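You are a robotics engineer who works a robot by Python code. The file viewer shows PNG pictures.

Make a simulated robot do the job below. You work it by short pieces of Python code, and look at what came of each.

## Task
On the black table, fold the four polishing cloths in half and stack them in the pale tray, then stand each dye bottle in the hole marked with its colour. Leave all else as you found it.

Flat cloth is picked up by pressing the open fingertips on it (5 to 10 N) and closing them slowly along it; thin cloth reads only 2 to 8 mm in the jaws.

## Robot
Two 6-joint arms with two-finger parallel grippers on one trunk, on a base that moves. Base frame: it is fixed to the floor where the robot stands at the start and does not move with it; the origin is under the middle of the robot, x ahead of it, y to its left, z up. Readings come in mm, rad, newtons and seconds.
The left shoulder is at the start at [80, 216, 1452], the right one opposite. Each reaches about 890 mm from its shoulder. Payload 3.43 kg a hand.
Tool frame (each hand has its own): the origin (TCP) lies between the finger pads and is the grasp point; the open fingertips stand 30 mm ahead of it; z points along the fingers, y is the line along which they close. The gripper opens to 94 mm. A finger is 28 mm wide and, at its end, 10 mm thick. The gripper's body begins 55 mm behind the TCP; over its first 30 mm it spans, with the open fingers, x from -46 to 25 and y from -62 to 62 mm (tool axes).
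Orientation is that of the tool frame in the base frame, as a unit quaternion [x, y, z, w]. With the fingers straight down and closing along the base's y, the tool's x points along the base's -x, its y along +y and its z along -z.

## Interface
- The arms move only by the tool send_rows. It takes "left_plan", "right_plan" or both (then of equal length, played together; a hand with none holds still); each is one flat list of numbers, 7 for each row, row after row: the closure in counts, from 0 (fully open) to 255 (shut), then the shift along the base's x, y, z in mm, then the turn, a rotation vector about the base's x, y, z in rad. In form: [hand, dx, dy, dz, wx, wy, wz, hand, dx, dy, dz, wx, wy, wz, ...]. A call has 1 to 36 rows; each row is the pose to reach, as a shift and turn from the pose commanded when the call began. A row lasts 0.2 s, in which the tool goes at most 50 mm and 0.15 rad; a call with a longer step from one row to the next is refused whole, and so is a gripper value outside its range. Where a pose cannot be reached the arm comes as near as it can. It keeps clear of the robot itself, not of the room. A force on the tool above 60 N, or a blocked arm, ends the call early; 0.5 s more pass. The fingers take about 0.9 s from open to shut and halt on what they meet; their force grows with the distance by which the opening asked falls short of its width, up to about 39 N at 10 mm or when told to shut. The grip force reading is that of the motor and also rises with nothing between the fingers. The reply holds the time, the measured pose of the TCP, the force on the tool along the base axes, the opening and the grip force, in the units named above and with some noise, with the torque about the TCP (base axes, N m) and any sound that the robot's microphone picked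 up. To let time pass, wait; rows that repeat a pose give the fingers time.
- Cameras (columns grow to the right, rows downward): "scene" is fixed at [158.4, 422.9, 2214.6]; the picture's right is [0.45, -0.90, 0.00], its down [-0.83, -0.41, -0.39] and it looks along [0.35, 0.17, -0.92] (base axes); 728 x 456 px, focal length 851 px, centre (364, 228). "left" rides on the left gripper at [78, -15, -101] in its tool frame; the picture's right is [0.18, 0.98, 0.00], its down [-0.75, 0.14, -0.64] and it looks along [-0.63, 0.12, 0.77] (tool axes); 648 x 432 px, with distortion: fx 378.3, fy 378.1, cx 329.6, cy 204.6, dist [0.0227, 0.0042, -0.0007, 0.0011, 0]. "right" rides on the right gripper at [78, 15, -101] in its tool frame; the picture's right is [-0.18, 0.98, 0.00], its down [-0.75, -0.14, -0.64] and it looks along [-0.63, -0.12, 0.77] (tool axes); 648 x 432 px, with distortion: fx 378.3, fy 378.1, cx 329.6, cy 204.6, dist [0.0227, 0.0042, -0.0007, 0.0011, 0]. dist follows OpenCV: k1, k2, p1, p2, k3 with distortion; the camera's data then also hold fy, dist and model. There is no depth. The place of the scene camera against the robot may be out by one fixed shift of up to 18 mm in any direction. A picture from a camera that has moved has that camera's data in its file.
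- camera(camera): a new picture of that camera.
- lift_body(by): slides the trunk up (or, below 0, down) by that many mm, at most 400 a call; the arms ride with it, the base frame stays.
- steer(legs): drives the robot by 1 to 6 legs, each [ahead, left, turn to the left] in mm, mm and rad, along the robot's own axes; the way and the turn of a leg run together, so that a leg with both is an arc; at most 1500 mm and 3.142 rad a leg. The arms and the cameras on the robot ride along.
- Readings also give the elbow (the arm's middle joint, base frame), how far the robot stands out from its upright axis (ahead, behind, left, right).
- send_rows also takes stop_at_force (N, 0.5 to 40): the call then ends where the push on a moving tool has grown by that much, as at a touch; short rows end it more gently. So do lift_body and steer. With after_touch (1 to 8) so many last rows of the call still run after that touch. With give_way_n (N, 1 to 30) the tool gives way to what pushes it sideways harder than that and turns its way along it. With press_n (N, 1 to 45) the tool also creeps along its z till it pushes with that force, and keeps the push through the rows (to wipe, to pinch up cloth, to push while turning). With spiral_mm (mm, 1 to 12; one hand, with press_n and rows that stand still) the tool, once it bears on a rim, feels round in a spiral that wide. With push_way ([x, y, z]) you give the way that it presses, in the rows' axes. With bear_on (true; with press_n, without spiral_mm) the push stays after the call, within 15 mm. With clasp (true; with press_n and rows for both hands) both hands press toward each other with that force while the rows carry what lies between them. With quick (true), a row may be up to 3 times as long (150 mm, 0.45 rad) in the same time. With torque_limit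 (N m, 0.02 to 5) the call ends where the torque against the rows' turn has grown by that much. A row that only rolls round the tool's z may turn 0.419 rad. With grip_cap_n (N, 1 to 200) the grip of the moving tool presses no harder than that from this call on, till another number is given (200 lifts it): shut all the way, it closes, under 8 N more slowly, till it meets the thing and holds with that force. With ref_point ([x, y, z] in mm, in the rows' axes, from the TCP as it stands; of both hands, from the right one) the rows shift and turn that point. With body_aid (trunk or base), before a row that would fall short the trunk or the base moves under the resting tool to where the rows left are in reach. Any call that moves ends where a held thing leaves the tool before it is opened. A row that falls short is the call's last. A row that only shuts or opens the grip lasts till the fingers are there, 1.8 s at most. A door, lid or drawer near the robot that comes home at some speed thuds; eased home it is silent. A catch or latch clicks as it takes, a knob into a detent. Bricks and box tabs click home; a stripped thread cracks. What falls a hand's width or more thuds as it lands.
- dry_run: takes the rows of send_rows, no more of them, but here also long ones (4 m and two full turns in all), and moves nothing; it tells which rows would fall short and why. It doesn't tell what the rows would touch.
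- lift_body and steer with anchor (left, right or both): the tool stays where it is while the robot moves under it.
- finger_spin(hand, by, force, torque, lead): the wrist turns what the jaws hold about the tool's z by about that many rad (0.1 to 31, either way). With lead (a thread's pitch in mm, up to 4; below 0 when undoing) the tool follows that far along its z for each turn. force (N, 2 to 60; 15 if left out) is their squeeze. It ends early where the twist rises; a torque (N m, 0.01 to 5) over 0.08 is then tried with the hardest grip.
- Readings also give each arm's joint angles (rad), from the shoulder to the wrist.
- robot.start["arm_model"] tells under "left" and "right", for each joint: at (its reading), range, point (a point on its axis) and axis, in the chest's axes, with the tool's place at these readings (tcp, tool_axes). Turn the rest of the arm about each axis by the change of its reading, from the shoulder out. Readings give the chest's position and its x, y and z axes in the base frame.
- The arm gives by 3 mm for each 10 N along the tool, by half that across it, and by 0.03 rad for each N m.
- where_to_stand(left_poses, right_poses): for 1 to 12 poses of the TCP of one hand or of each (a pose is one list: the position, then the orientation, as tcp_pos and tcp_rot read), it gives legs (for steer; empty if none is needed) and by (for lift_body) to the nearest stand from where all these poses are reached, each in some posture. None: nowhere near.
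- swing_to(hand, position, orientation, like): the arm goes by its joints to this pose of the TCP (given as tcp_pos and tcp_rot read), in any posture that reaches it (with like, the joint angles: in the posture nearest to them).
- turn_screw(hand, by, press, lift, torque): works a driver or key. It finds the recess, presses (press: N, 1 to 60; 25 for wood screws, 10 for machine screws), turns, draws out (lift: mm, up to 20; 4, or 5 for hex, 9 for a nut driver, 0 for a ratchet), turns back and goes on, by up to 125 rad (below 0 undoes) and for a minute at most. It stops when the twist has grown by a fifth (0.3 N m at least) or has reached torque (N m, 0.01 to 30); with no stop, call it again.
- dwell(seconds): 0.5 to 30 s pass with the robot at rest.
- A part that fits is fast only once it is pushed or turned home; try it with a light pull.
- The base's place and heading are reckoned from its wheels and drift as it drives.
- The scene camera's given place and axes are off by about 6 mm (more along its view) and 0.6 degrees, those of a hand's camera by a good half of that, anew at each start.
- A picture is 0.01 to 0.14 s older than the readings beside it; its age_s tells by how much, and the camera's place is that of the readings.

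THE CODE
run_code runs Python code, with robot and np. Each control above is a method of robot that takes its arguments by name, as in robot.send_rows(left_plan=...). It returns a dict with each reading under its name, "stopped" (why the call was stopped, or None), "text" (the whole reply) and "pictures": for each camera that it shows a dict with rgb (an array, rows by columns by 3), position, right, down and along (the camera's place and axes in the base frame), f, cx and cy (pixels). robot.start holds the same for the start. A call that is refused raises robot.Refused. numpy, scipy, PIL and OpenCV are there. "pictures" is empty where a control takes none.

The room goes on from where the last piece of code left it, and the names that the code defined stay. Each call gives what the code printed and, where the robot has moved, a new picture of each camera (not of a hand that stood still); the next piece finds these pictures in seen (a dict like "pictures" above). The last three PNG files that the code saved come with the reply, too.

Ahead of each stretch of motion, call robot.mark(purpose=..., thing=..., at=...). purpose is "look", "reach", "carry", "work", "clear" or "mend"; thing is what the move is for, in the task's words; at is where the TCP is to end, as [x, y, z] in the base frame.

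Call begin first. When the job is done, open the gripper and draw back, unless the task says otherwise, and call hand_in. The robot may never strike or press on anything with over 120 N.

Request:
begin()

```text
The code runs in /workdir/runs/start0.
time: 0.0
left_tcp_pos: [396.8, 452.1, 993.4]
left_tcp_rot: [0.002, 1.0, 0.0, 0.0]
left_contact_force: [0.0, 0.0, 0.0]
left_torque: [0.0, 0.0, 0.0]
left_finger_gap: 93.9
left_grasp_force: 0.0
left_joint angles: [0.641, 0.15, 0.0, 1.852, 0.0, -2.002, -0.644]
left_elbow: [153.0, 270.0, 1100.0]
right_tcp_pos: [453.4, 79.6, 952.4]
right_tcp_rot: [-0.001, 1.0, 0.0, 0.0]
right_contact_force: [0.0, 0.0, 0.0]
right_torque: [0.0, 0.0, 0.0]
right_finger_gap: 93.9
right_grasp_force: 0.0
right_joint angles: [-0.668, 0.347, 0.0, 1.445, 0.0, -1.792, 0.668]
right_elbow: [204.0, -118.0, 1124.0]
trunk travel left (down, up): [-784.0, 56.0]
robot x, y, heading: [-1.4, -0.3, 0.001]
stands out: [510.0, 330.0, 510.0, 310.0]
chest position: [0.3, 0.2, 1452.2]
chest axes: [[1.0, 0.0, -0.0002], [0.0, 1.0, -0.0001], [0.0002, 0.0001, 1.0]]
at 0 s; pictures: scene, right, left
```

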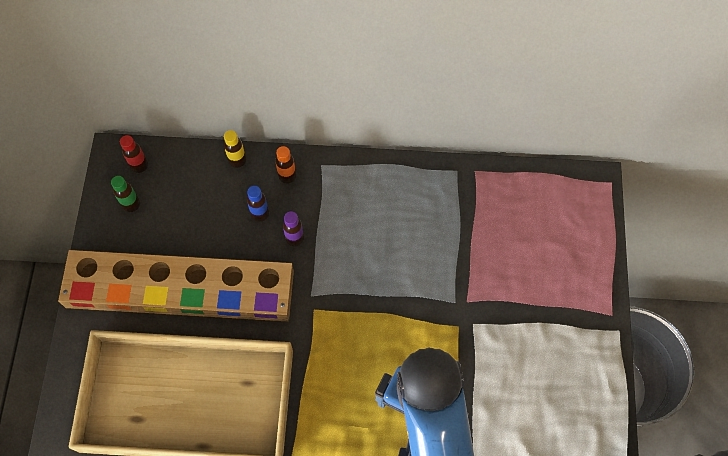

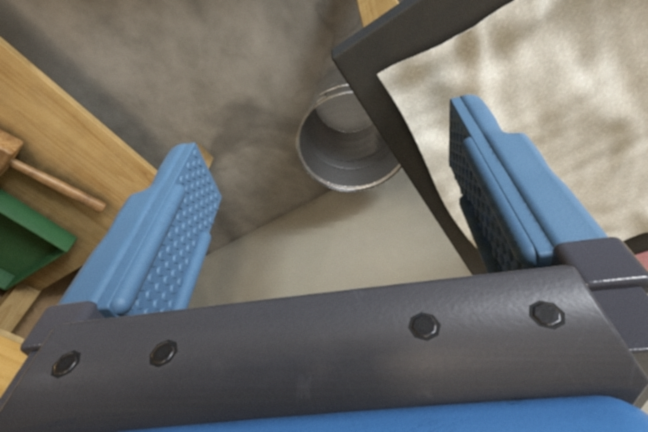

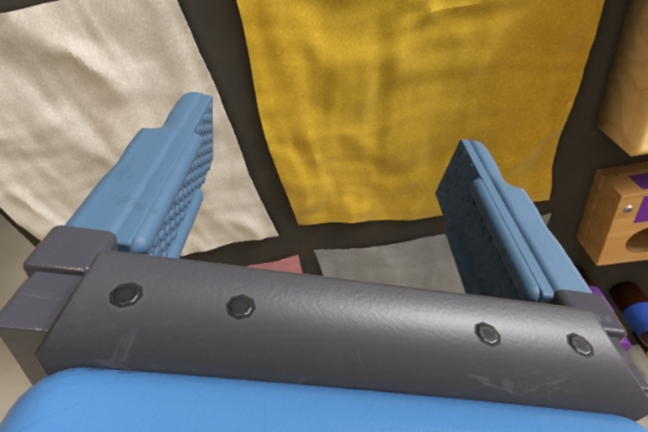

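```python
import json, cv2
from PIL import Image
st=robot.start
print(st.keys())
for k,v in st['pictures'].items():
    print(k,{a:(b if a!='rgb' else b.shape) for a,b in v.items()})
print(json.dumps(st['arm_model'],indent=0,default=lambda o:o.tolist())[:4000])
im=st['pictures']['scene']['rgb']
Image.fromarray(im).resize((728*2,456*2),Image.LANCZOS).save('s0.png')
print(st['text'])
```

```text
dict_keys(['stopped', 'text', 'time', 'left_tcp_pos', 'left_tcp_rot', 'left_contact_force', 'left_torque', 'left_finger_gap', 'left_grasp_force', 'left_joint angles', 'left_elbow', 'right_tcp_pos', 'right_tcp_rot', 'right_contact_force', 'right_torque', 'right_finger_gap', 'right_grasp_force', 'right_joint angles', 'right_elbow', 'trunk travel left (down, up)', 'robot x, y, heading', 'stands out', 'chest position', 'chest axes', 'pictures', 'arm_model'])
scene {'position': array([ 158.4,  422.9, 2214.6]), 'right': array([ 0.4454, -0.8953,  0.    ]), 'down': array([-0.8261, -0.411 , -0.3856]), 'along': array([ 0.3452,  0.1717, -0.9227]), 'f': 850.9, 'cx': 364.0, 'cy': 228.0, 'age_s': 0.105, 'rgb': (456, 728, 3)}
right {'position': array([ 376. ,   94.2, 1053.3]), 'right': array([ 0.1818,  0.9833, -0.0017]), 'down': array([ 0.7553, -0.1385,  0.6407]), 'along': array([ 0.6297, -0.1178, -0.7679]), 'f': 378.3, 'cx': 329.6, 'cy': 204.6, 'fy': 378.1, 'dist': array([ 0.0227,  0.0042, -0.0007,  0.0011,  0.    ]), 'model': 'radial', 'age_s': 0.04, 'rgb': (432, 648, 3)}
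left {'position': array([ 320.1,  437.7, 1094.3]), 'right': array([-1.815e-01,  9.834e-01, -1.000e-04]), 'down': array([0.7549, 0.1394, 0.6408]), 'along': array([ 0.6302,  0.1161, -0.7677]), 'f': 378.3, 'cx': 329.6, 'cy': 204.6, 'fy': 378.1, 'dist': array([ 0.0227,  0.0042, -0.0007,  0.0011,  0.    ]), 'model': 'radial', 'age_s': 0.042, 'rgb': (432, 648, 3)}
{
"left": {
"at": [
0.64106,
0.15062,
0.0,
1.85145,
-0.00035,
-2.00137,
-0.6449
],
"range": [
[
-1.8675,
1.8675
],
[
-1.15192,
2.16421
],
[
0.0,
0.0
],
[
0.03491,
2.56563
],
[
-2.86234,
2.86234
],
[
-2.00713,
2.00713
],
[
-3.00197,
3.00197
]
],
"point": [
[
79.7,
215.5,
102.1
],
[
79.7,
215.5,
0.2
],
[
92.8,
225.2,
-107.2
],
[
152.7,
269.9,
-352.5
],
[
239.1,
334.4,
-343.6
],
[
396.3,
451.7,
-253.3
],
[
396.3,
451.8,
-323.3
]
],
"axis": [
[
-0.0002,
-0.0001,
1.0
],
[
0.5981,
-0.8014,
0.0
],
[
0.0,
0.0,
0.0
],
[
0.5981,
-0.8014,
0.0
],
[
-0.728,
-0.5433,
-0.4182
],
[
0.5982,
-0.8014,
-0.0003
],
[
-0.0005,
-0.0007,
1.0
]
],
"slides": [
false,
false,
false,
false,
false,
false,
false
],
"tcp": [
396.4,
451.9,
-458.3
],
"tool_axes": [
[
-1.0,
0.0036,
-0.0005
],
[
0.0036,
1.0,
0.0007
],
[
0.0005,
0.0007,
-1.0
]
]
},
"right": {
"at": [
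-0.66898,
0.34662,
0.0,
1.44566,
0.00017,
-1.79263,
0.66776
],
"range": [
[
-1.8675,
1.8675
],
[
-1.15192,
2.16421
],
[
0.0,
0.0
],
[
0.03491,
2.56563
],
[
-2.86234,
2.86234
],
[
-2.00713,
2.00713
],
[
-3.00197,
3.00197
]
],
"point": [
[
79.7,
-215.8,
102.1
],
[
79.7,
-215.8,
0.2
],
[
108.7,
-192.9,
-102.1
],
[
203.7,
-117.8,
-328.1
],
[
287.8,
-51.3,
-341.8
],
[
453.1,
79.4,
-294.3
],
[
453.1,
79.4,
-364.3
]
],
"axis": [
[
0.0002,
0.0001,
-1.0
],
[
0.6202,
-0.7844,
0.0
],
[
0.0,
0.0,
0.0
],
[
0.6202,
-0.7844,
0.0
],
[
0.7652,
0.605,
0.2199
],
[
0.6202,
-0.7844,
-0.0001
],
[
-0.0001,
0.0,
-1.0
]
],
"slides": [
false,
false,
false,
false,
false,
false,
false
],
"tcp": [
453.0,
79.4,
-499.3
],
"tool_axes": [
[
-1.0,
-0.0013,
0.0001
],
[
-0.0013,
1.0,
0.0
],
[
-0.0001,
0.0,
-1.0
]
]
}
}
time: 0.0
left_tcp_pos: [396.8, 452.1, 993.4]
left_tcp_rot: [0.002, 1.0, 0.0, 0.0]
left_contact_force: [0.0, 0.0, 0.0]
left_torque: [0.0, 0.0, 0.0]
left_finger_gap: 93.9
left_grasp_force: 0.0
left_joint angles: [0.641, 0.15, 0.0, 1.852, 0.0, -2.002, -0.644]
left_elbow: [153.0, 270.0, 1100.0]
right_tcp_pos: [453.4, 79.6, 952.4]
right_tcp_rot: [-0.001, 1.0, 0.0, 0.0]
right_contact_force: [0.0, 0.0, 0.0]
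right_torque: [0.0, 0.0, 0.0]
right_finger_gap: 93.9
right_grasp_force: 0.0
right_joint angles: [-0.668, 0.347, 0.0, 1.445, 0.0, -1.792, 0.668]
right_elbow: [204.0, -118.0, 1124.0]
trunk travel left (down, up): [-784.0, 56.0]
robot x, y, heading: [-1.4, -0.3, 0.001]
stands out: [510.0, 330.0, 510.0, 310.0]
chest position: [0.3, 0.2, 1452.2]
chest axes: [[1.0, 0.0, -0.0002], [0.0, 1.0, -0.0001], [0.0002, 0.0001, 1.0]]
at 0 s; pictures: s0.png
```

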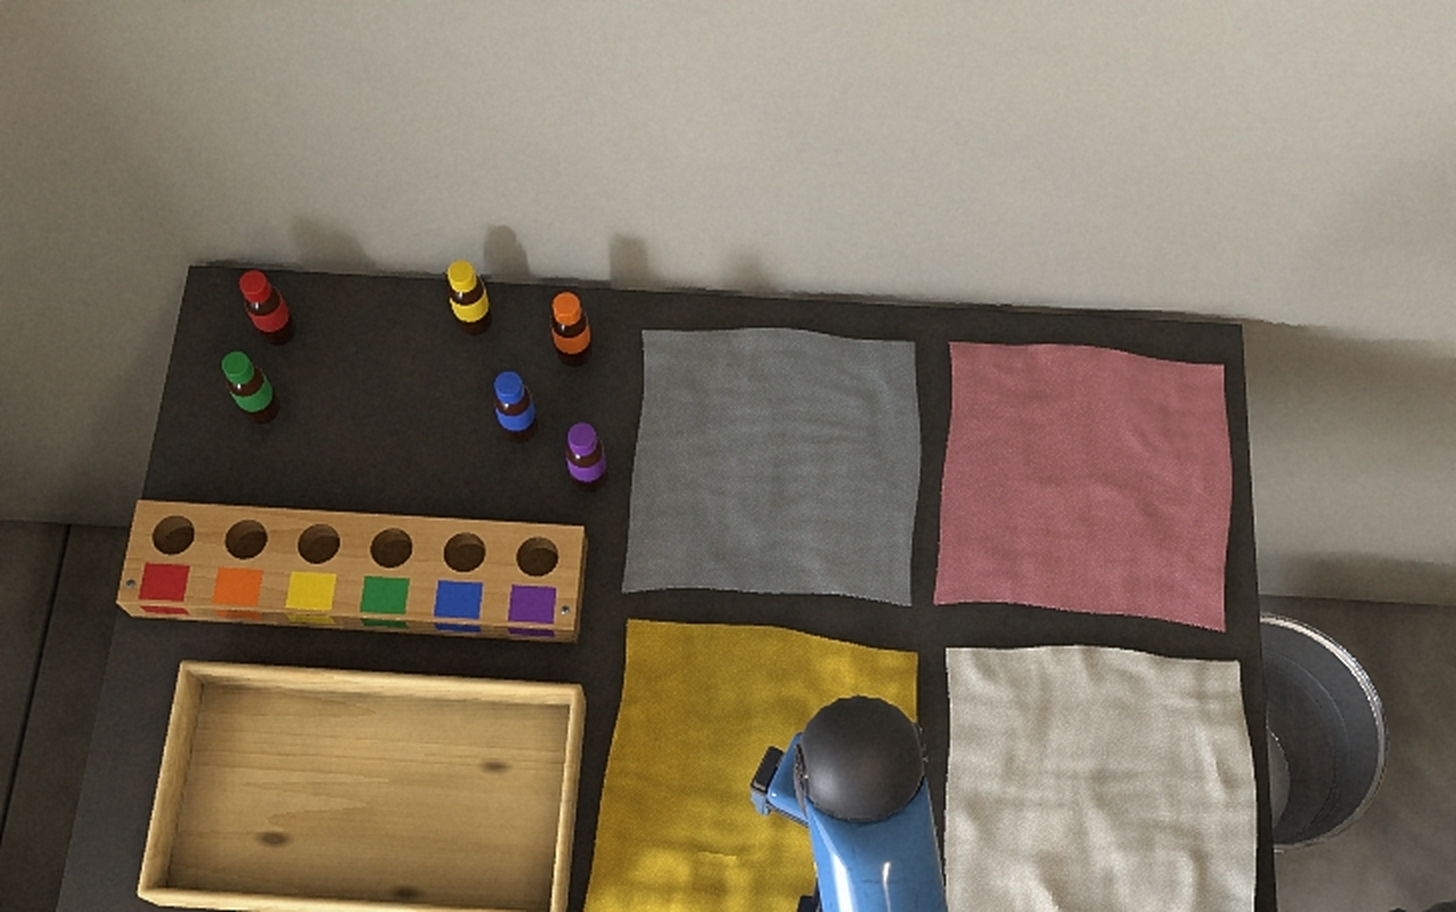

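```python
from scipy.spatial.transform import Rotation as Rot
def ray(p,u,v):
    if 'dist' in p and p.get('dist') is not None:
        K=np.array([[p['f'],0,p['cx']],[0,p.get('fy',p['f']),p['cy']],[0,0,1]])
        x,y=cv2.undistortPoints(np.array([[[u,v]]],float),K,np.array(p['dist'],float))[0,0]
    else:
        x,y=(u-p['cx'])/p['f'],(v-p['cy'])/p['f']
    d=np.array(p['along'])+x*np.array(p['right'])+y*np.array(p['down'])
    return np.array(p['position'],float),d/np.linalg.norm(d)
def onz(p,u,v,z):
    o,d=ray(p,u,v); return o+d*(z-o[2])/d[2]
def tri(obs):
    A=np.zeros((3,3));b=np.zeros(3);R=[]
    for p,u,v in obs:
        o,d=ray(p,u,v);M=np.eye(3)-np.outer(d,d);A+=M;b+=M@o;R.append((o,M))
    x=np.linalg.solve(A,b)
    return x,[float(np.linalg.norm(M@(x-o))) for o,M in R]
def proj(p,X):
    X=np.atleast_2d(np.array(X,float))-np.array(p['position'])
    c=np.stack([X@np.array(p['right']),X@np.array(p['down']),X@np.array(p['along'])],1)
    x=c[:,0]/c[:,2];y=c[:,1]/c[:,2]
    if p.get('dist') is not None:
        k1,k2,p1,p2,k3=p['dist'];r2=x*x+y*y;f=1+k1*r2+k2*r2**2+k3*r2**3
        x,y=x*f+2*p1*x*y+p2*(r2+2*x*x),y*f+p1*(r2+2*y*y)+2*p2*x*y
    return np.stack([p['cx']+p['f']*x,p['cy']+p.get('fy',p['f'])*y],1)
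np.set_printoptions(precision=1,suppress=True,linewidth=150)
P0=st['pictures'];S=P0['scene'];L=P0['left'];Rr=P0['right']
def crop(p,box,s,name,grid=20):
    im=p['rgb'] if isinstance(p,dict) else p
    x0,y0,x1,y1=box
    c=cv2.resize(im[y0:y1,x0:x1],None,fx=s,fy=s,interpolation=cv2.INTER_CUBIC)
    c=np.ascontiguousarray(c)
    if grid:
        for x in range((x0+grid-1)//grid*grid,x1,grid):
            X=int((x-x0+.5)*s);cv2.line(c,(X,0),(X,8),(255,255,0),1);cv2.putText(c,str(x),(X-10,20),0,.35,(255,255,0),1)
        for y in range((y0+grid-1)//grid*grid,y1,grid):
            Y=int((y-y0+.5)*s);cv2.line(c,(0,Y),(8,Y),(255,255,0),1);cv2.putText(c,str(y),(10,Y+4),0,.35,(255,255,0),1)
    Image.fromarray(c).save(name)
pairs=[((297,224),(918,653)),((276,236),(947,649)),((298,257),(935,603)),((314,250),(911,605)),((550,214),(623,591))]
for l,s in pairs:
    print(tri([(L,*l),(S,s[0]/2-.25,s[1]/2-.25)]))
crop(L,(0,0,648,432),2,'l0.png',50)
crop(Rr,(0,0,648,432),2,'r0.png',50)
```

```text
(array([597.5, 456.1, 796.4]), [2.7966800415284174, 2.7966800415284063])
(array([607.9, 435.4, 808.3]), [2.4011767992981543, 2.4011767992981325])
(array([643.6, 462.3, 801.4]), [1.5742045234625872, 1.5742045234624056])
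(array([634.8, 479.8, 795.6]), [2.2111241857300015, 2.211124185729858])
(array([535.6, 712.2, 794.6]), [1.5645554826122796, 1.5645554826124577])
at 0 s; pictures: l0.png, r0.png
```

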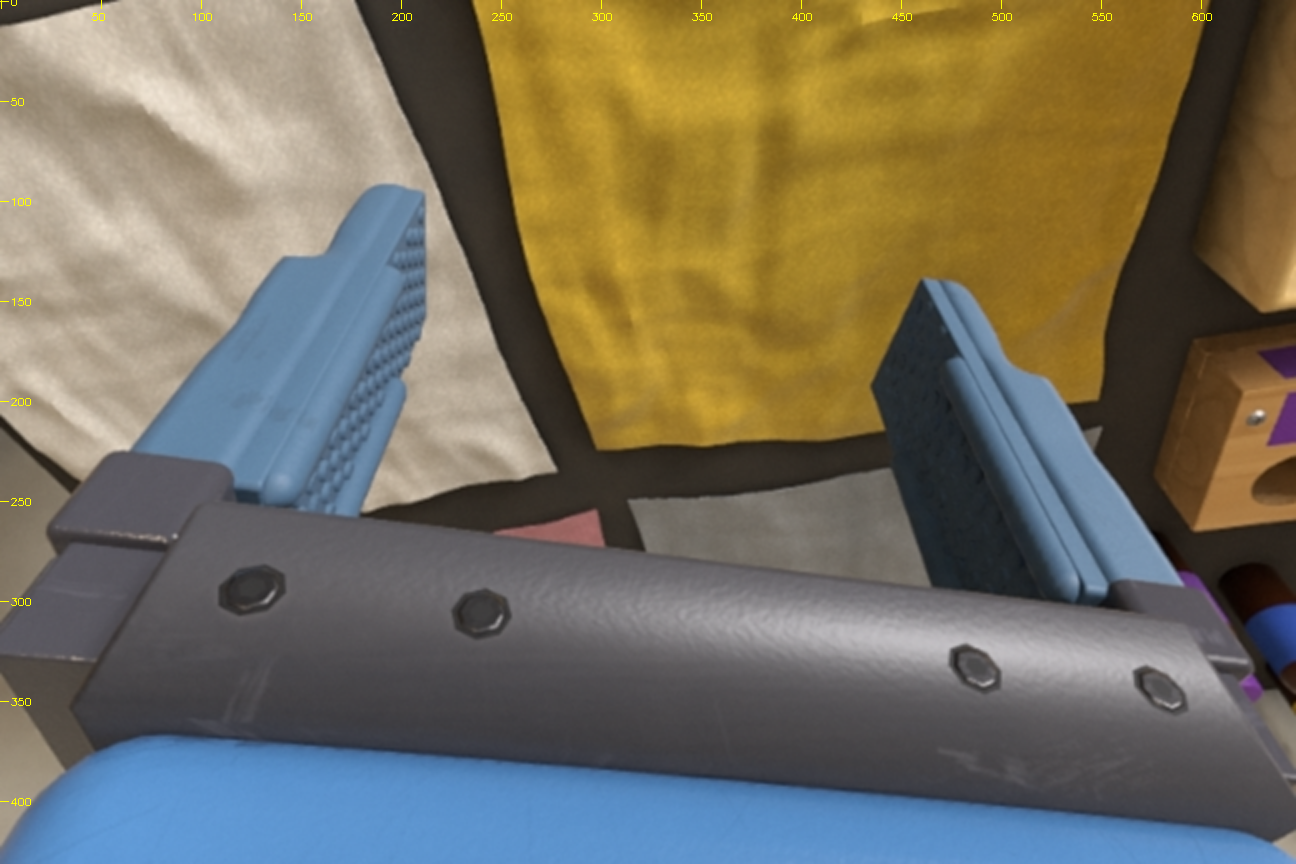

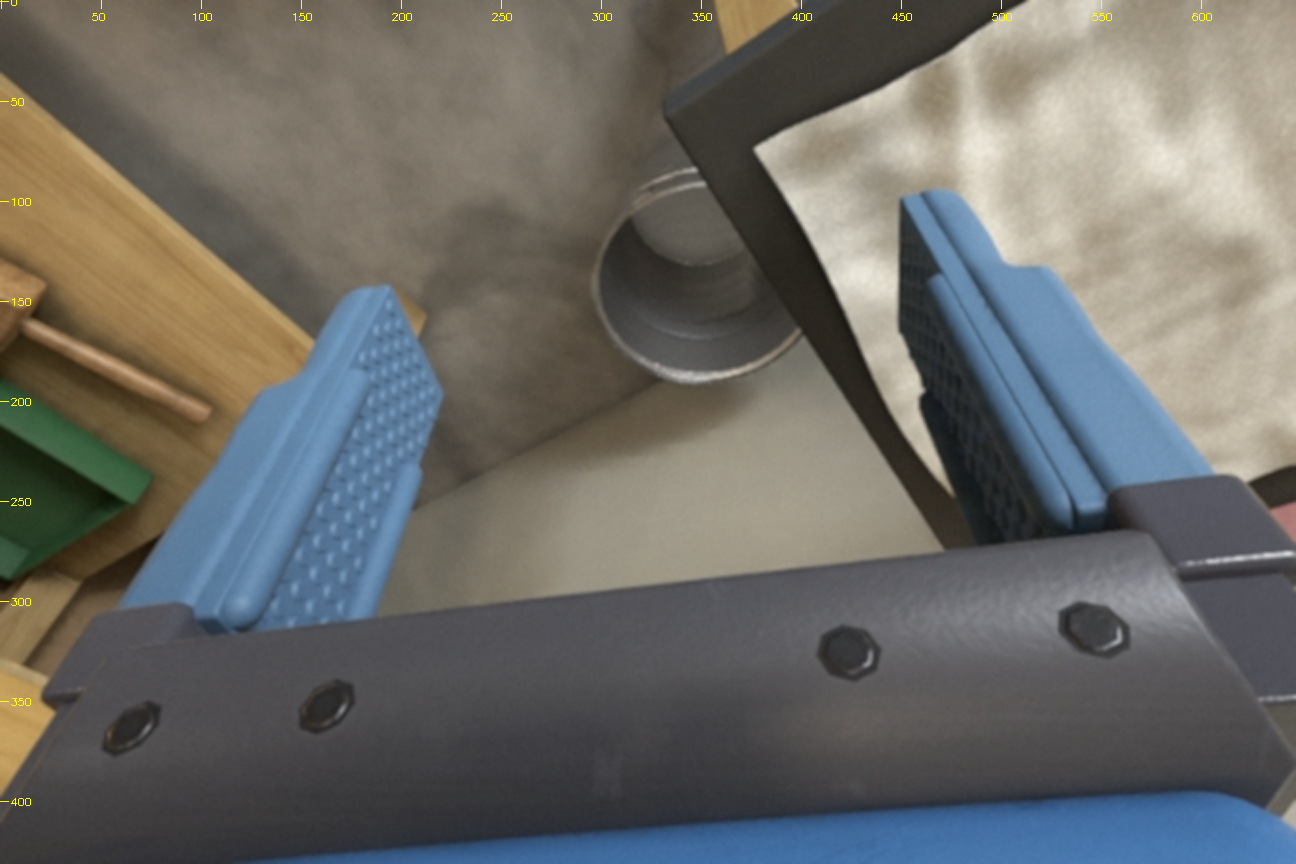

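```python
ZT=797
tc=[onz(S,*np.array(p)/2-.25,ZT) for p in [(190,266),(1241,324),(1277,910),(57,910)]]
print(tc)
print(onz(Rr,332,53,ZT),onz(Rr,414,0,ZT),onz(Rr,470,272,ZT))
d=tc[1]-tc[0];print(np.arctan2(d[0],-d[1]),np.linalg.norm(d))
d=tc[1]-tc[2];print(np.arctan2(d[1],d[0]))
d=tc[0]-tc[3];print(np.arctan2(d[1],d[0]))
```

```text
[array([ 636.7, 1230.4,  797. ]), array([1021.7,  318.2,  797. ]), array([529.7, 109.9, 797. ]), array([ 88.3, 997.2, 797. ])]
[458.5  80.1 797. ] [437.1 134.2 797. ] [701.3 180.6 797. ]
0.3994442898781429 990.1335152472319
0.40044193918522814
0.4020916561363889
at 0 s; pictures: none, as the robot has not moved
```

```python
TH=0.400
U=np.array([np.cos(TH),np.sin(TH),0]);V=np.array([-np.sin(TH),np.cos(TH),0]);Z=np.array([0,0,1.])
def T2B(u,v,z): return u*U+v*V+z*Z
def B2T(X): X=np.array(X,float);return np.array([X@U,X@V,X[2]])
def ortho(p,z,ur=(400,1120),vr=(-160,960),s=1.2):
    us=np.arange(ur[1],ur[0],-1/s);vs=np.arange(vr[1],vr[0],-1/s)
    VV,UU=np.meshgrid(vs,us)
    X=UU[...,None]*U+VV[...,None]*V+z*Z
    q=proj(p,X.reshape(-1,3)).reshape(*UU.shape,2).astype(np.float32)
    front=((X-np.array(p['position']))@np.array(p['along']))>0
    q[~front]=-10
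    return cv2.remap(p['rgb'],q[...,0],q[...,1],cv2.INTER_CUBIC)
def grid(im,ur=(400,1120),vr=(-160,960),s=1.2,step=50):
    im=np.ascontiguousarray(im.copy());ov=im.copy()
    for u in range(int(np.ceil(ur[0]/step)*step),int(ur[1]),step):
        y=int(round((ur[1]-u)*s));cv2.line(ov,(0,y),(im.shape[1],y),(0,255,255),1);cv2.putText(im,str(u),(2,y-2),0,.4,(0,255,255),1);cv2.putText(ov,str(u),(2,y-2),0,.4,(0,255,255),1)
    for v in range(int(np.ceil(vr[0]/step)*step),int(vr[1]),step):
        x=int(round((vr[1]-v)*s));cv2.line(ov,(x,0),(x,im.shape[0]),(0,255,255),1);cv2.putText(im,str(v),(x+2,12),0,.4,(0,255,255),1);cv2.putText(ov,str(v),(x+2,12),0,.4,(0,255,255),1)
    return cv2.addWeighted(im,.75,ov,.25,0)
for n,p in [('S',S),('L',L),('R',Rr)]:
    Image.fromarray(grid(ortho(p,ZT))).save(f'o{n}.png')
print([B2T(t) for t in tc],B2T(onz(Rr,332,53,ZT)))
```

```text
[array([1065.6,  885.3,  797. ]), array([1065. , -104.8,  797. ]), array([ 530.7, -105. ,  797. ]), array([469.7, 884.1, 797. ])] [ 453.5 -104.8  797. ]
at 0 s; pictures: oS.png, oL.png, oR.png
```

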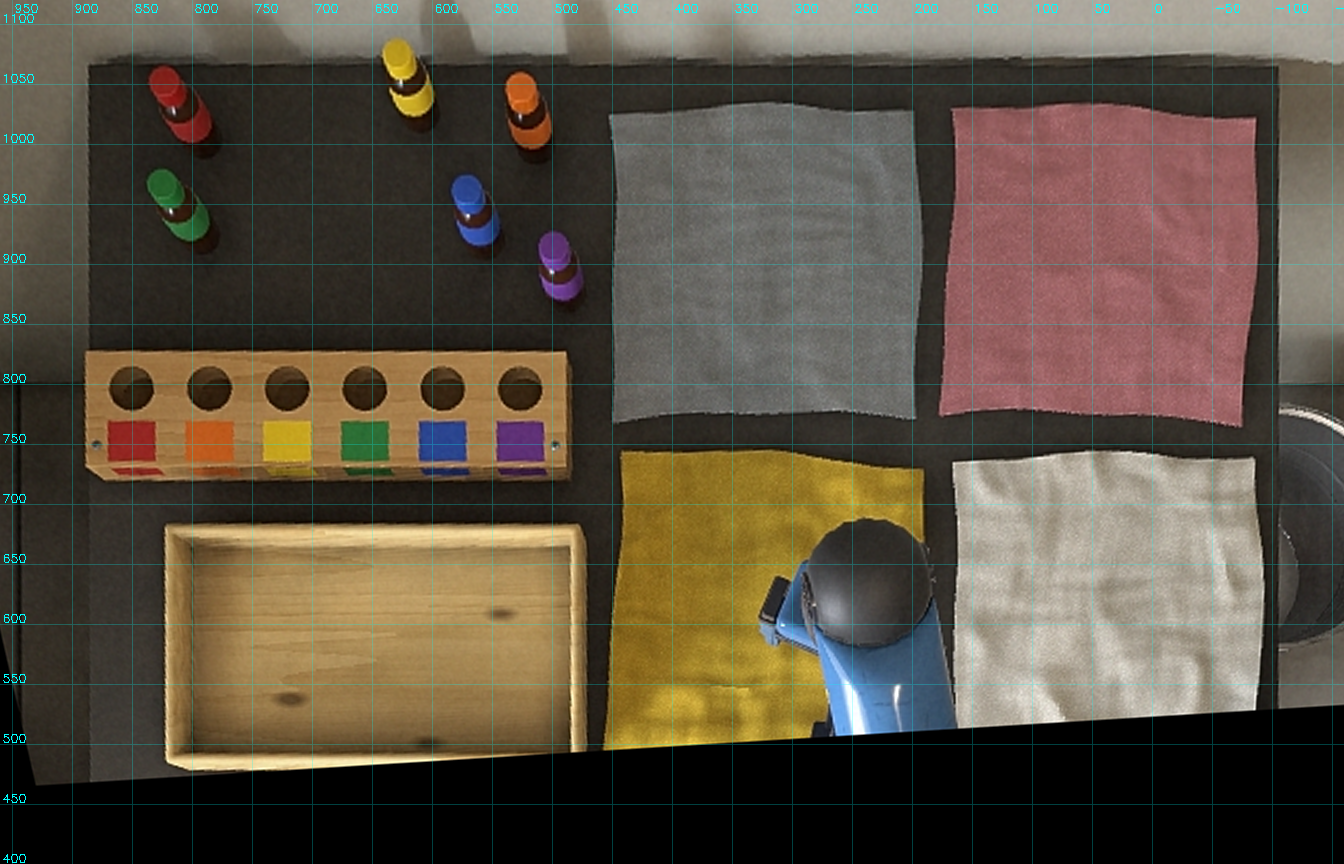

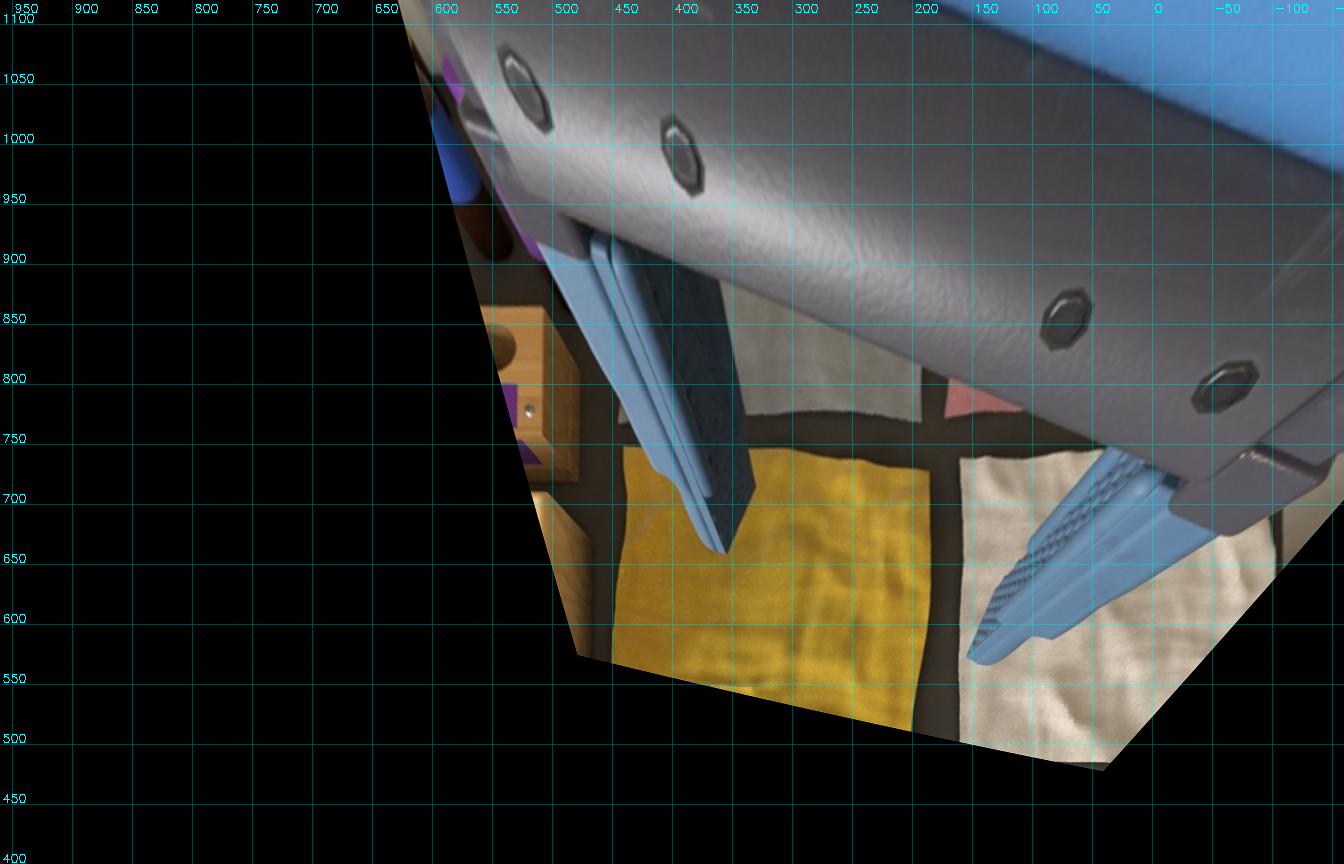

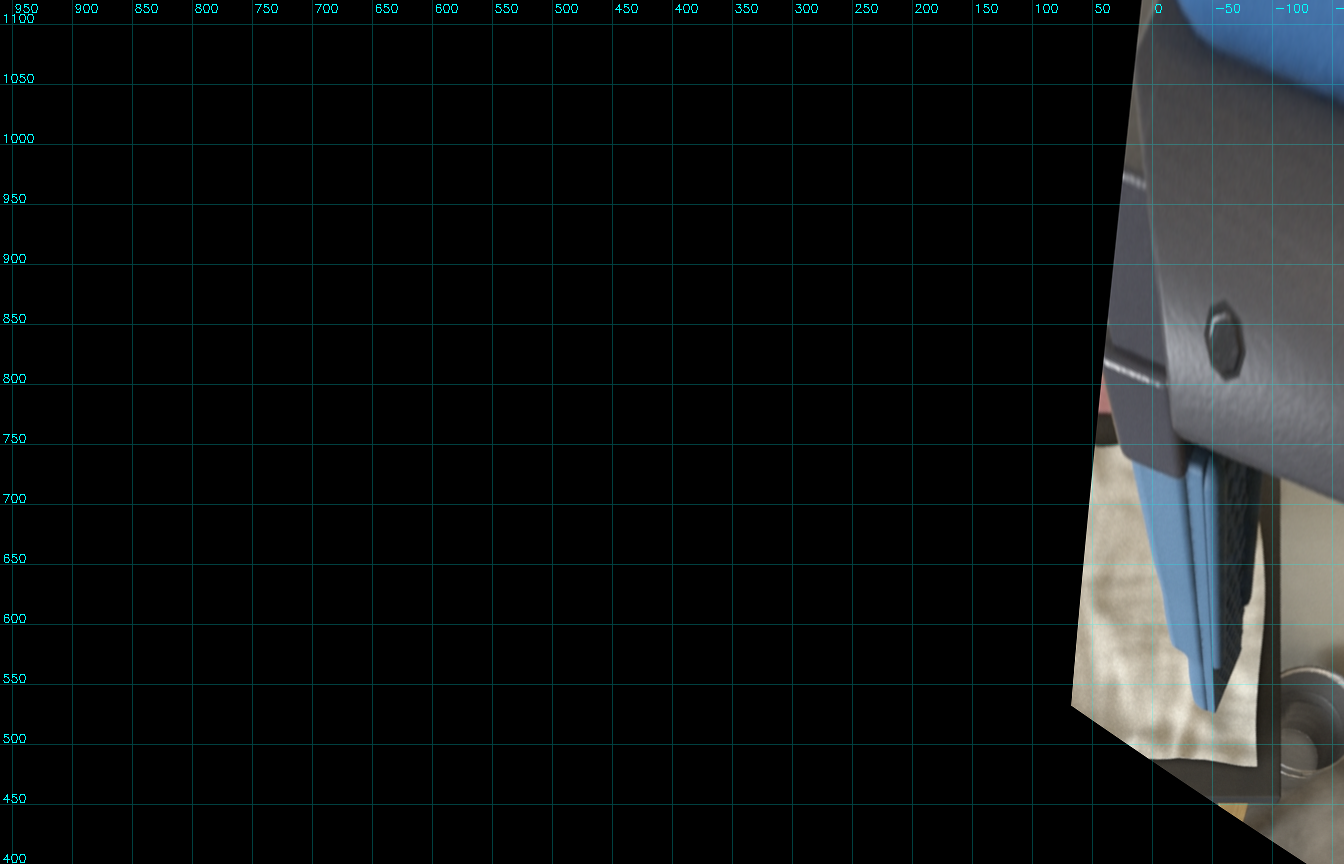

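```python
for z in (600,800,900):
    print(z,[onz(Rr,*p,z) for p in [(0,37),(155,172),(212,158),(105,206),(75,240),(20,143)]])
print('leg',[B2T(onz(Rr,*p,z)) for p in [(362,27),(356,0),(397,2)] for z in (700,600,500)])
AM=st['arm_model']
def fk(h,q,chest=np.zeros(3),head=0.,allp=False):
    m=AM[h];R=np.eye(3);t=np.zeros(3);pts=[]
    for i in range(7):
        a=np.array(m['axis'][i],float);p=np.array(m['point'][i],float)
        pts.append(R@p+t)
        if np.linalg.norm(a)<.5: continue
        Ri=Rot.from_rotvec(a/np.linalg.norm(a)*(q[i]-m['at'][i])).as_matrix()
        t=t+R@(p-Ri@p);R=R@Ri
    H=Rot.from_euler('z',head).as_matrix()
    P=H@(R@np.array(m['tcp'])+t)+chest;Q=H@R@np.array(m['tool_axes']).T
    if allp: return P,Q,[H@p+chest for p in pts]
    return P,Q
from scipy.optimize import least_squares
def ik(h,P,Q,chest,head,q0=None):
    m=AM[h];idx=[0,1,3,4,5,6];rg=np.array(m['range'])[idx]
    q0=np.array(m['at'] if q0 is None else q0,float)
    def f(x):
        q=np.zeros(7);q[idx]=x;p,R=fk(h,q,chest,head)
        return np.r_[p-P,300*Rot.from_matrix(R@Q.T).as_rotvec()]
    r=least_squares(f,np.clip(q0[idx],rg[:,0]+1e-3,rg[:,1]-1e-3),bounds=(rg[:,0],rg[:,1]))
    q=np.zeros(7);q[idx]=r.x
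    return q,np.linalg.norm(r.fun)
def frame(x,z):
    z=np.array(z,float);z/=np.linalg.norm(z);x=np.array(x,float);x=x-z*(x@z);x/=np.linalg.norm(x)
    return np.stack([x,np.cross(z,x),z],1)
QL=frame(V,-Z);QR=frame(-V,-Z)
def quat(Q): return Rot.from_matrix(Q).as_quat().tolist()
for name,(u,v) in dict(yellow=(615,320),white=(612,38),gray=(900,322),pink=(900,42),tray=(575,645)).items():
    r=robot.where_to_stand(left_poses=[list(T2B(u,v+95,827))+quat(QL)],right_poses=[list(T2B(u,v-95,827))+quat(QR)])
    print(name,r['text'])
```

```text
600 [array([ 440.2, -295.1,  600. ]), array([ 641.5, -213.5,  600. ]), array([ 633.4, -123.3,  600. ]), array([ 687.6, -320. ,  600. ]), array([ 747. , -410.1,  600. ]), array([ 565. , -369.4,  600. ])]
800 [array([ 411.9, -123.3,  800. ]), array([524.3, -77.8, 800. ]), array([519.8, -27.3, 800. ]), array([ 550.1, -137.2,  800. ]), array([ 583.3, -187.6,  800. ]), array([ 481.6, -164.8,  800. ])]
900 [array([397.7, -37.5, 900. ]), array([465.8,  -9.9, 900. ]), array([463. ,  20.7, 900. ]), array([481.4, -45.9, 900. ]), array([501.5, -76.3, 900. ]), array([439.9, -62.6, 900. ])]
leg [array([476.2, -88.2, 700. ]), array([502.5, -96.2, 600. ]), array([ 528.9, -104.3,  500. ]), array([455.3, -81.9, 700. ]), array([475.8, -88.1, 600. ]), array([496.3, -94.4, 500. ]), array([475.6, -54.1, 700. ]), array([501.7, -52.5, 600. ]), array([527.9, -51. , 500. ])]
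yellow legs: [[75.0, 375.0, 0.0]]
by: -100.0
white legs: [[150.0, 150.0, 0.0]]
by: -100.0
gray legs: [[150.0, 450.0, 0.0], [0.0, 0.0, 0.262]]
by: -200.0
pink legs: [[150.0, 300.0, 0.0], [0.0, 0.0, 0.262]]
by: -300.0
tray legs: [[0.0, 525.0, 0.0], [0.0, 0.0, 0.262]]
by: -100.0
at 0 s; pictures: scene
```

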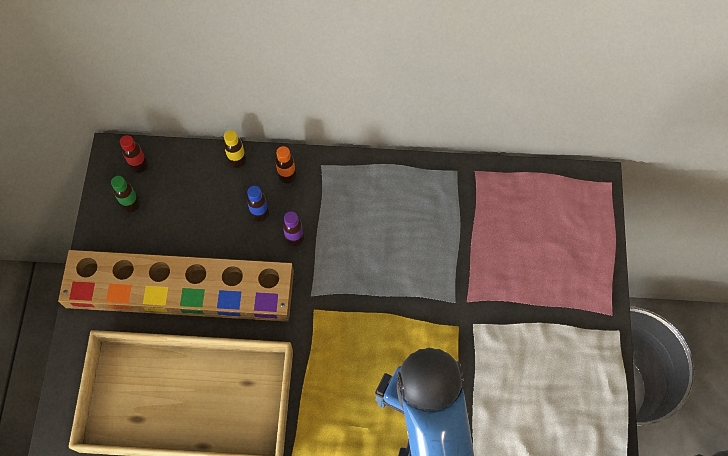

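```python
last=dict(st)
def upd(r,show=True):
    global last
    last={**last,**{k:v for k,v in r.items()}}
    if show: brief()
    return r
def pose(h): return np.array(last[h+'_tcp_pos'],float),Rot.from_quat(last[h+'_tcp_rot']).as_matrix()
def brief():
    print('t',last['time'],'stopped',last['stopped'],'base',B2T(list(last['robot x, y, heading'][:2])+[0])[:2],round(last['robot x, y, heading'][2]-TH,4),'chest z',last['chest position'][2],'out',last['stands out'])
    for h in ('left','right'):
        P,Q=pose(h);print(' ',h,'uvz',B2T(P),'z_t',np.round(B2T(Q[:,2]),3).tolist(),'F',B2T(last[h+'_contact_force']),'gap',last[h+'_finger_gap'],'gf',last[h+'_grasp_force'],'q',last[h+'_joint angles'])
def leg_to(u,v,hd=0.):
    x,y,h=last['robot x, y, heading'];D=T2B(u,v,0)[:2]-np.array([x,y]);th=TH+hd-h
    a=-(h+th/2);s=np.sinc(th/2/np.pi)
    d=np.array([[np.cos(a),-np.sin(a)],[np.sin(a),np.cos(a)]])@D/s
    return [float(d[0]),float(d[1]),float(th)]
lg=leg_to(100,170);print(lg)
robot.mark(purpose='reach',thing='white polishing cloth',at=T2B(612,133,827).tolist())
r=upd(robot.steer(legs=[lg]));print(r['text'])
```

```text
[66.19603453984931, 187.70391363907345, 0.399]
t 2.2 stopped None base [102.5 169.5] -0.002 chest z 1452.1 out [510.0, 390.0, 520.0, 360.0]
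  left uvz [500.4 621.7 992. ] z_t [-0.0, -0.002, -1.0] F [ 1.4 -0.9  0.4] gap 93.9 gf 0.0 q [0.641, 0.152, 0.0, 1.85, 0.0, -2.0, -0.644]
  right uvz [555.  248.9 952.1] z_t [-0.002, -0.002, -1.0] F [-0.4  1.4 -1.6] gap 93.9 gf 0.0 q [-0.67, 0.347, 0.0, 1.445, 0.0, -1.792, 0.668]
time: 2.2
left_tcp_pos: [218.8, 767.5, 992.0]
left_tcp_rot: [-0.194, 0.981, -0.001, 0.0]
left_contact_force: [1.6, -0.3, 0.4]
left_torque: [0.0, 0.08, -0.17]
left_finger_gap: 93.9
left_grasp_force: 0.0
left_joint angles: [0.641, 0.152, 0.0, 1.85, 0.0, -2.0, -0.644]
left_elbow: [64.0, 504.0, 1100.0]
right_tcp_pos: [414.3, 445.4, 952.1]
right_tcp_rot: [-0.197, 0.98, -0.001, -0.001]
right_contact_force: [-0.9, 1.1, -1.6]
right_torque: [-0.04, 0.03, -0.09]
right_finger_gap: 93.9
right_grasp_force: 0.0
right_joint angles: [-0.67, 0.347, 0.0, 1.445, 0.0, -1.792, 0.668]
right_elbow: [260.0, 166.0, 1124.0]
trunk travel left (down, up): [-784.0, 56.0]
robot x, y, heading: [28.4, 196.0, 0.398]
stands out: [510.0, 390.0, 520.0, 360.0]
chest position: [26.6, 198.4, 1452.1]
chest axes: [[0.9229, 0.385, -0.0007], [-0.385, 0.9229, -0.0019], [-0.0001, 0.002, 1.0]]
at 2 s; pictures: scene, right, left
```

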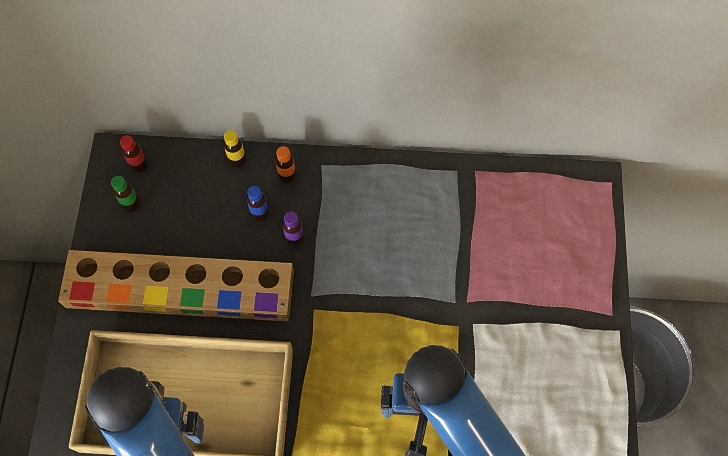

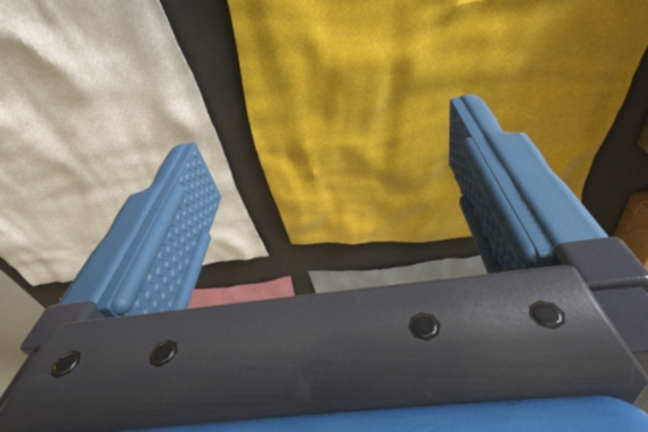

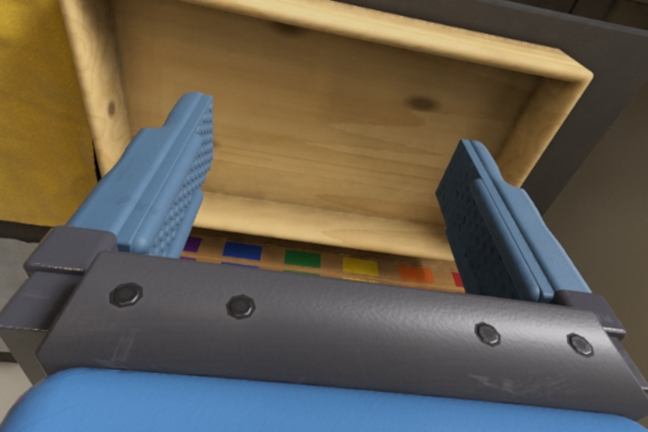

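```python
P1={k:dict(v) for k,v in seen.items()}
print(P1.keys()); brief()
crop(P1['left'],(0,0,648,300),2,'l1.png',50)
crop(S,(50,240,310,456),5,'s1.png',20)
Image.fromarray(grid(ortho(P1['right'],ZT))).save('oR.png')
```

```text
dict_keys(['scene', 'right', 'left'])
t 2.2 stopped None base [102.5 169.5] -0.002 chest z 1452.1 out [510.0, 390.0, 520.0, 360.0]
  left uvz [500.4 621.7 992. ] z_t [-0.0, -0.002, -1.0] F [ 1.4 -0.9  0.4] gap 93.9 gf 0.0 q [0.641, 0.152, 0.0, 1.85, 0.0, -2.0, -0.644]
  right uvz [555.  248.9 952.1] z_t [-0.002, -0.002, -1.0] F [-0.4  1.4 -1.6] gap 93.9 gf 0.0 q [-0.67, 0.347, 0.0, 1.445, 0.0, -1.792, 0.668]
at 2 s; pictures: l1.png, s1.png, oR.png
```

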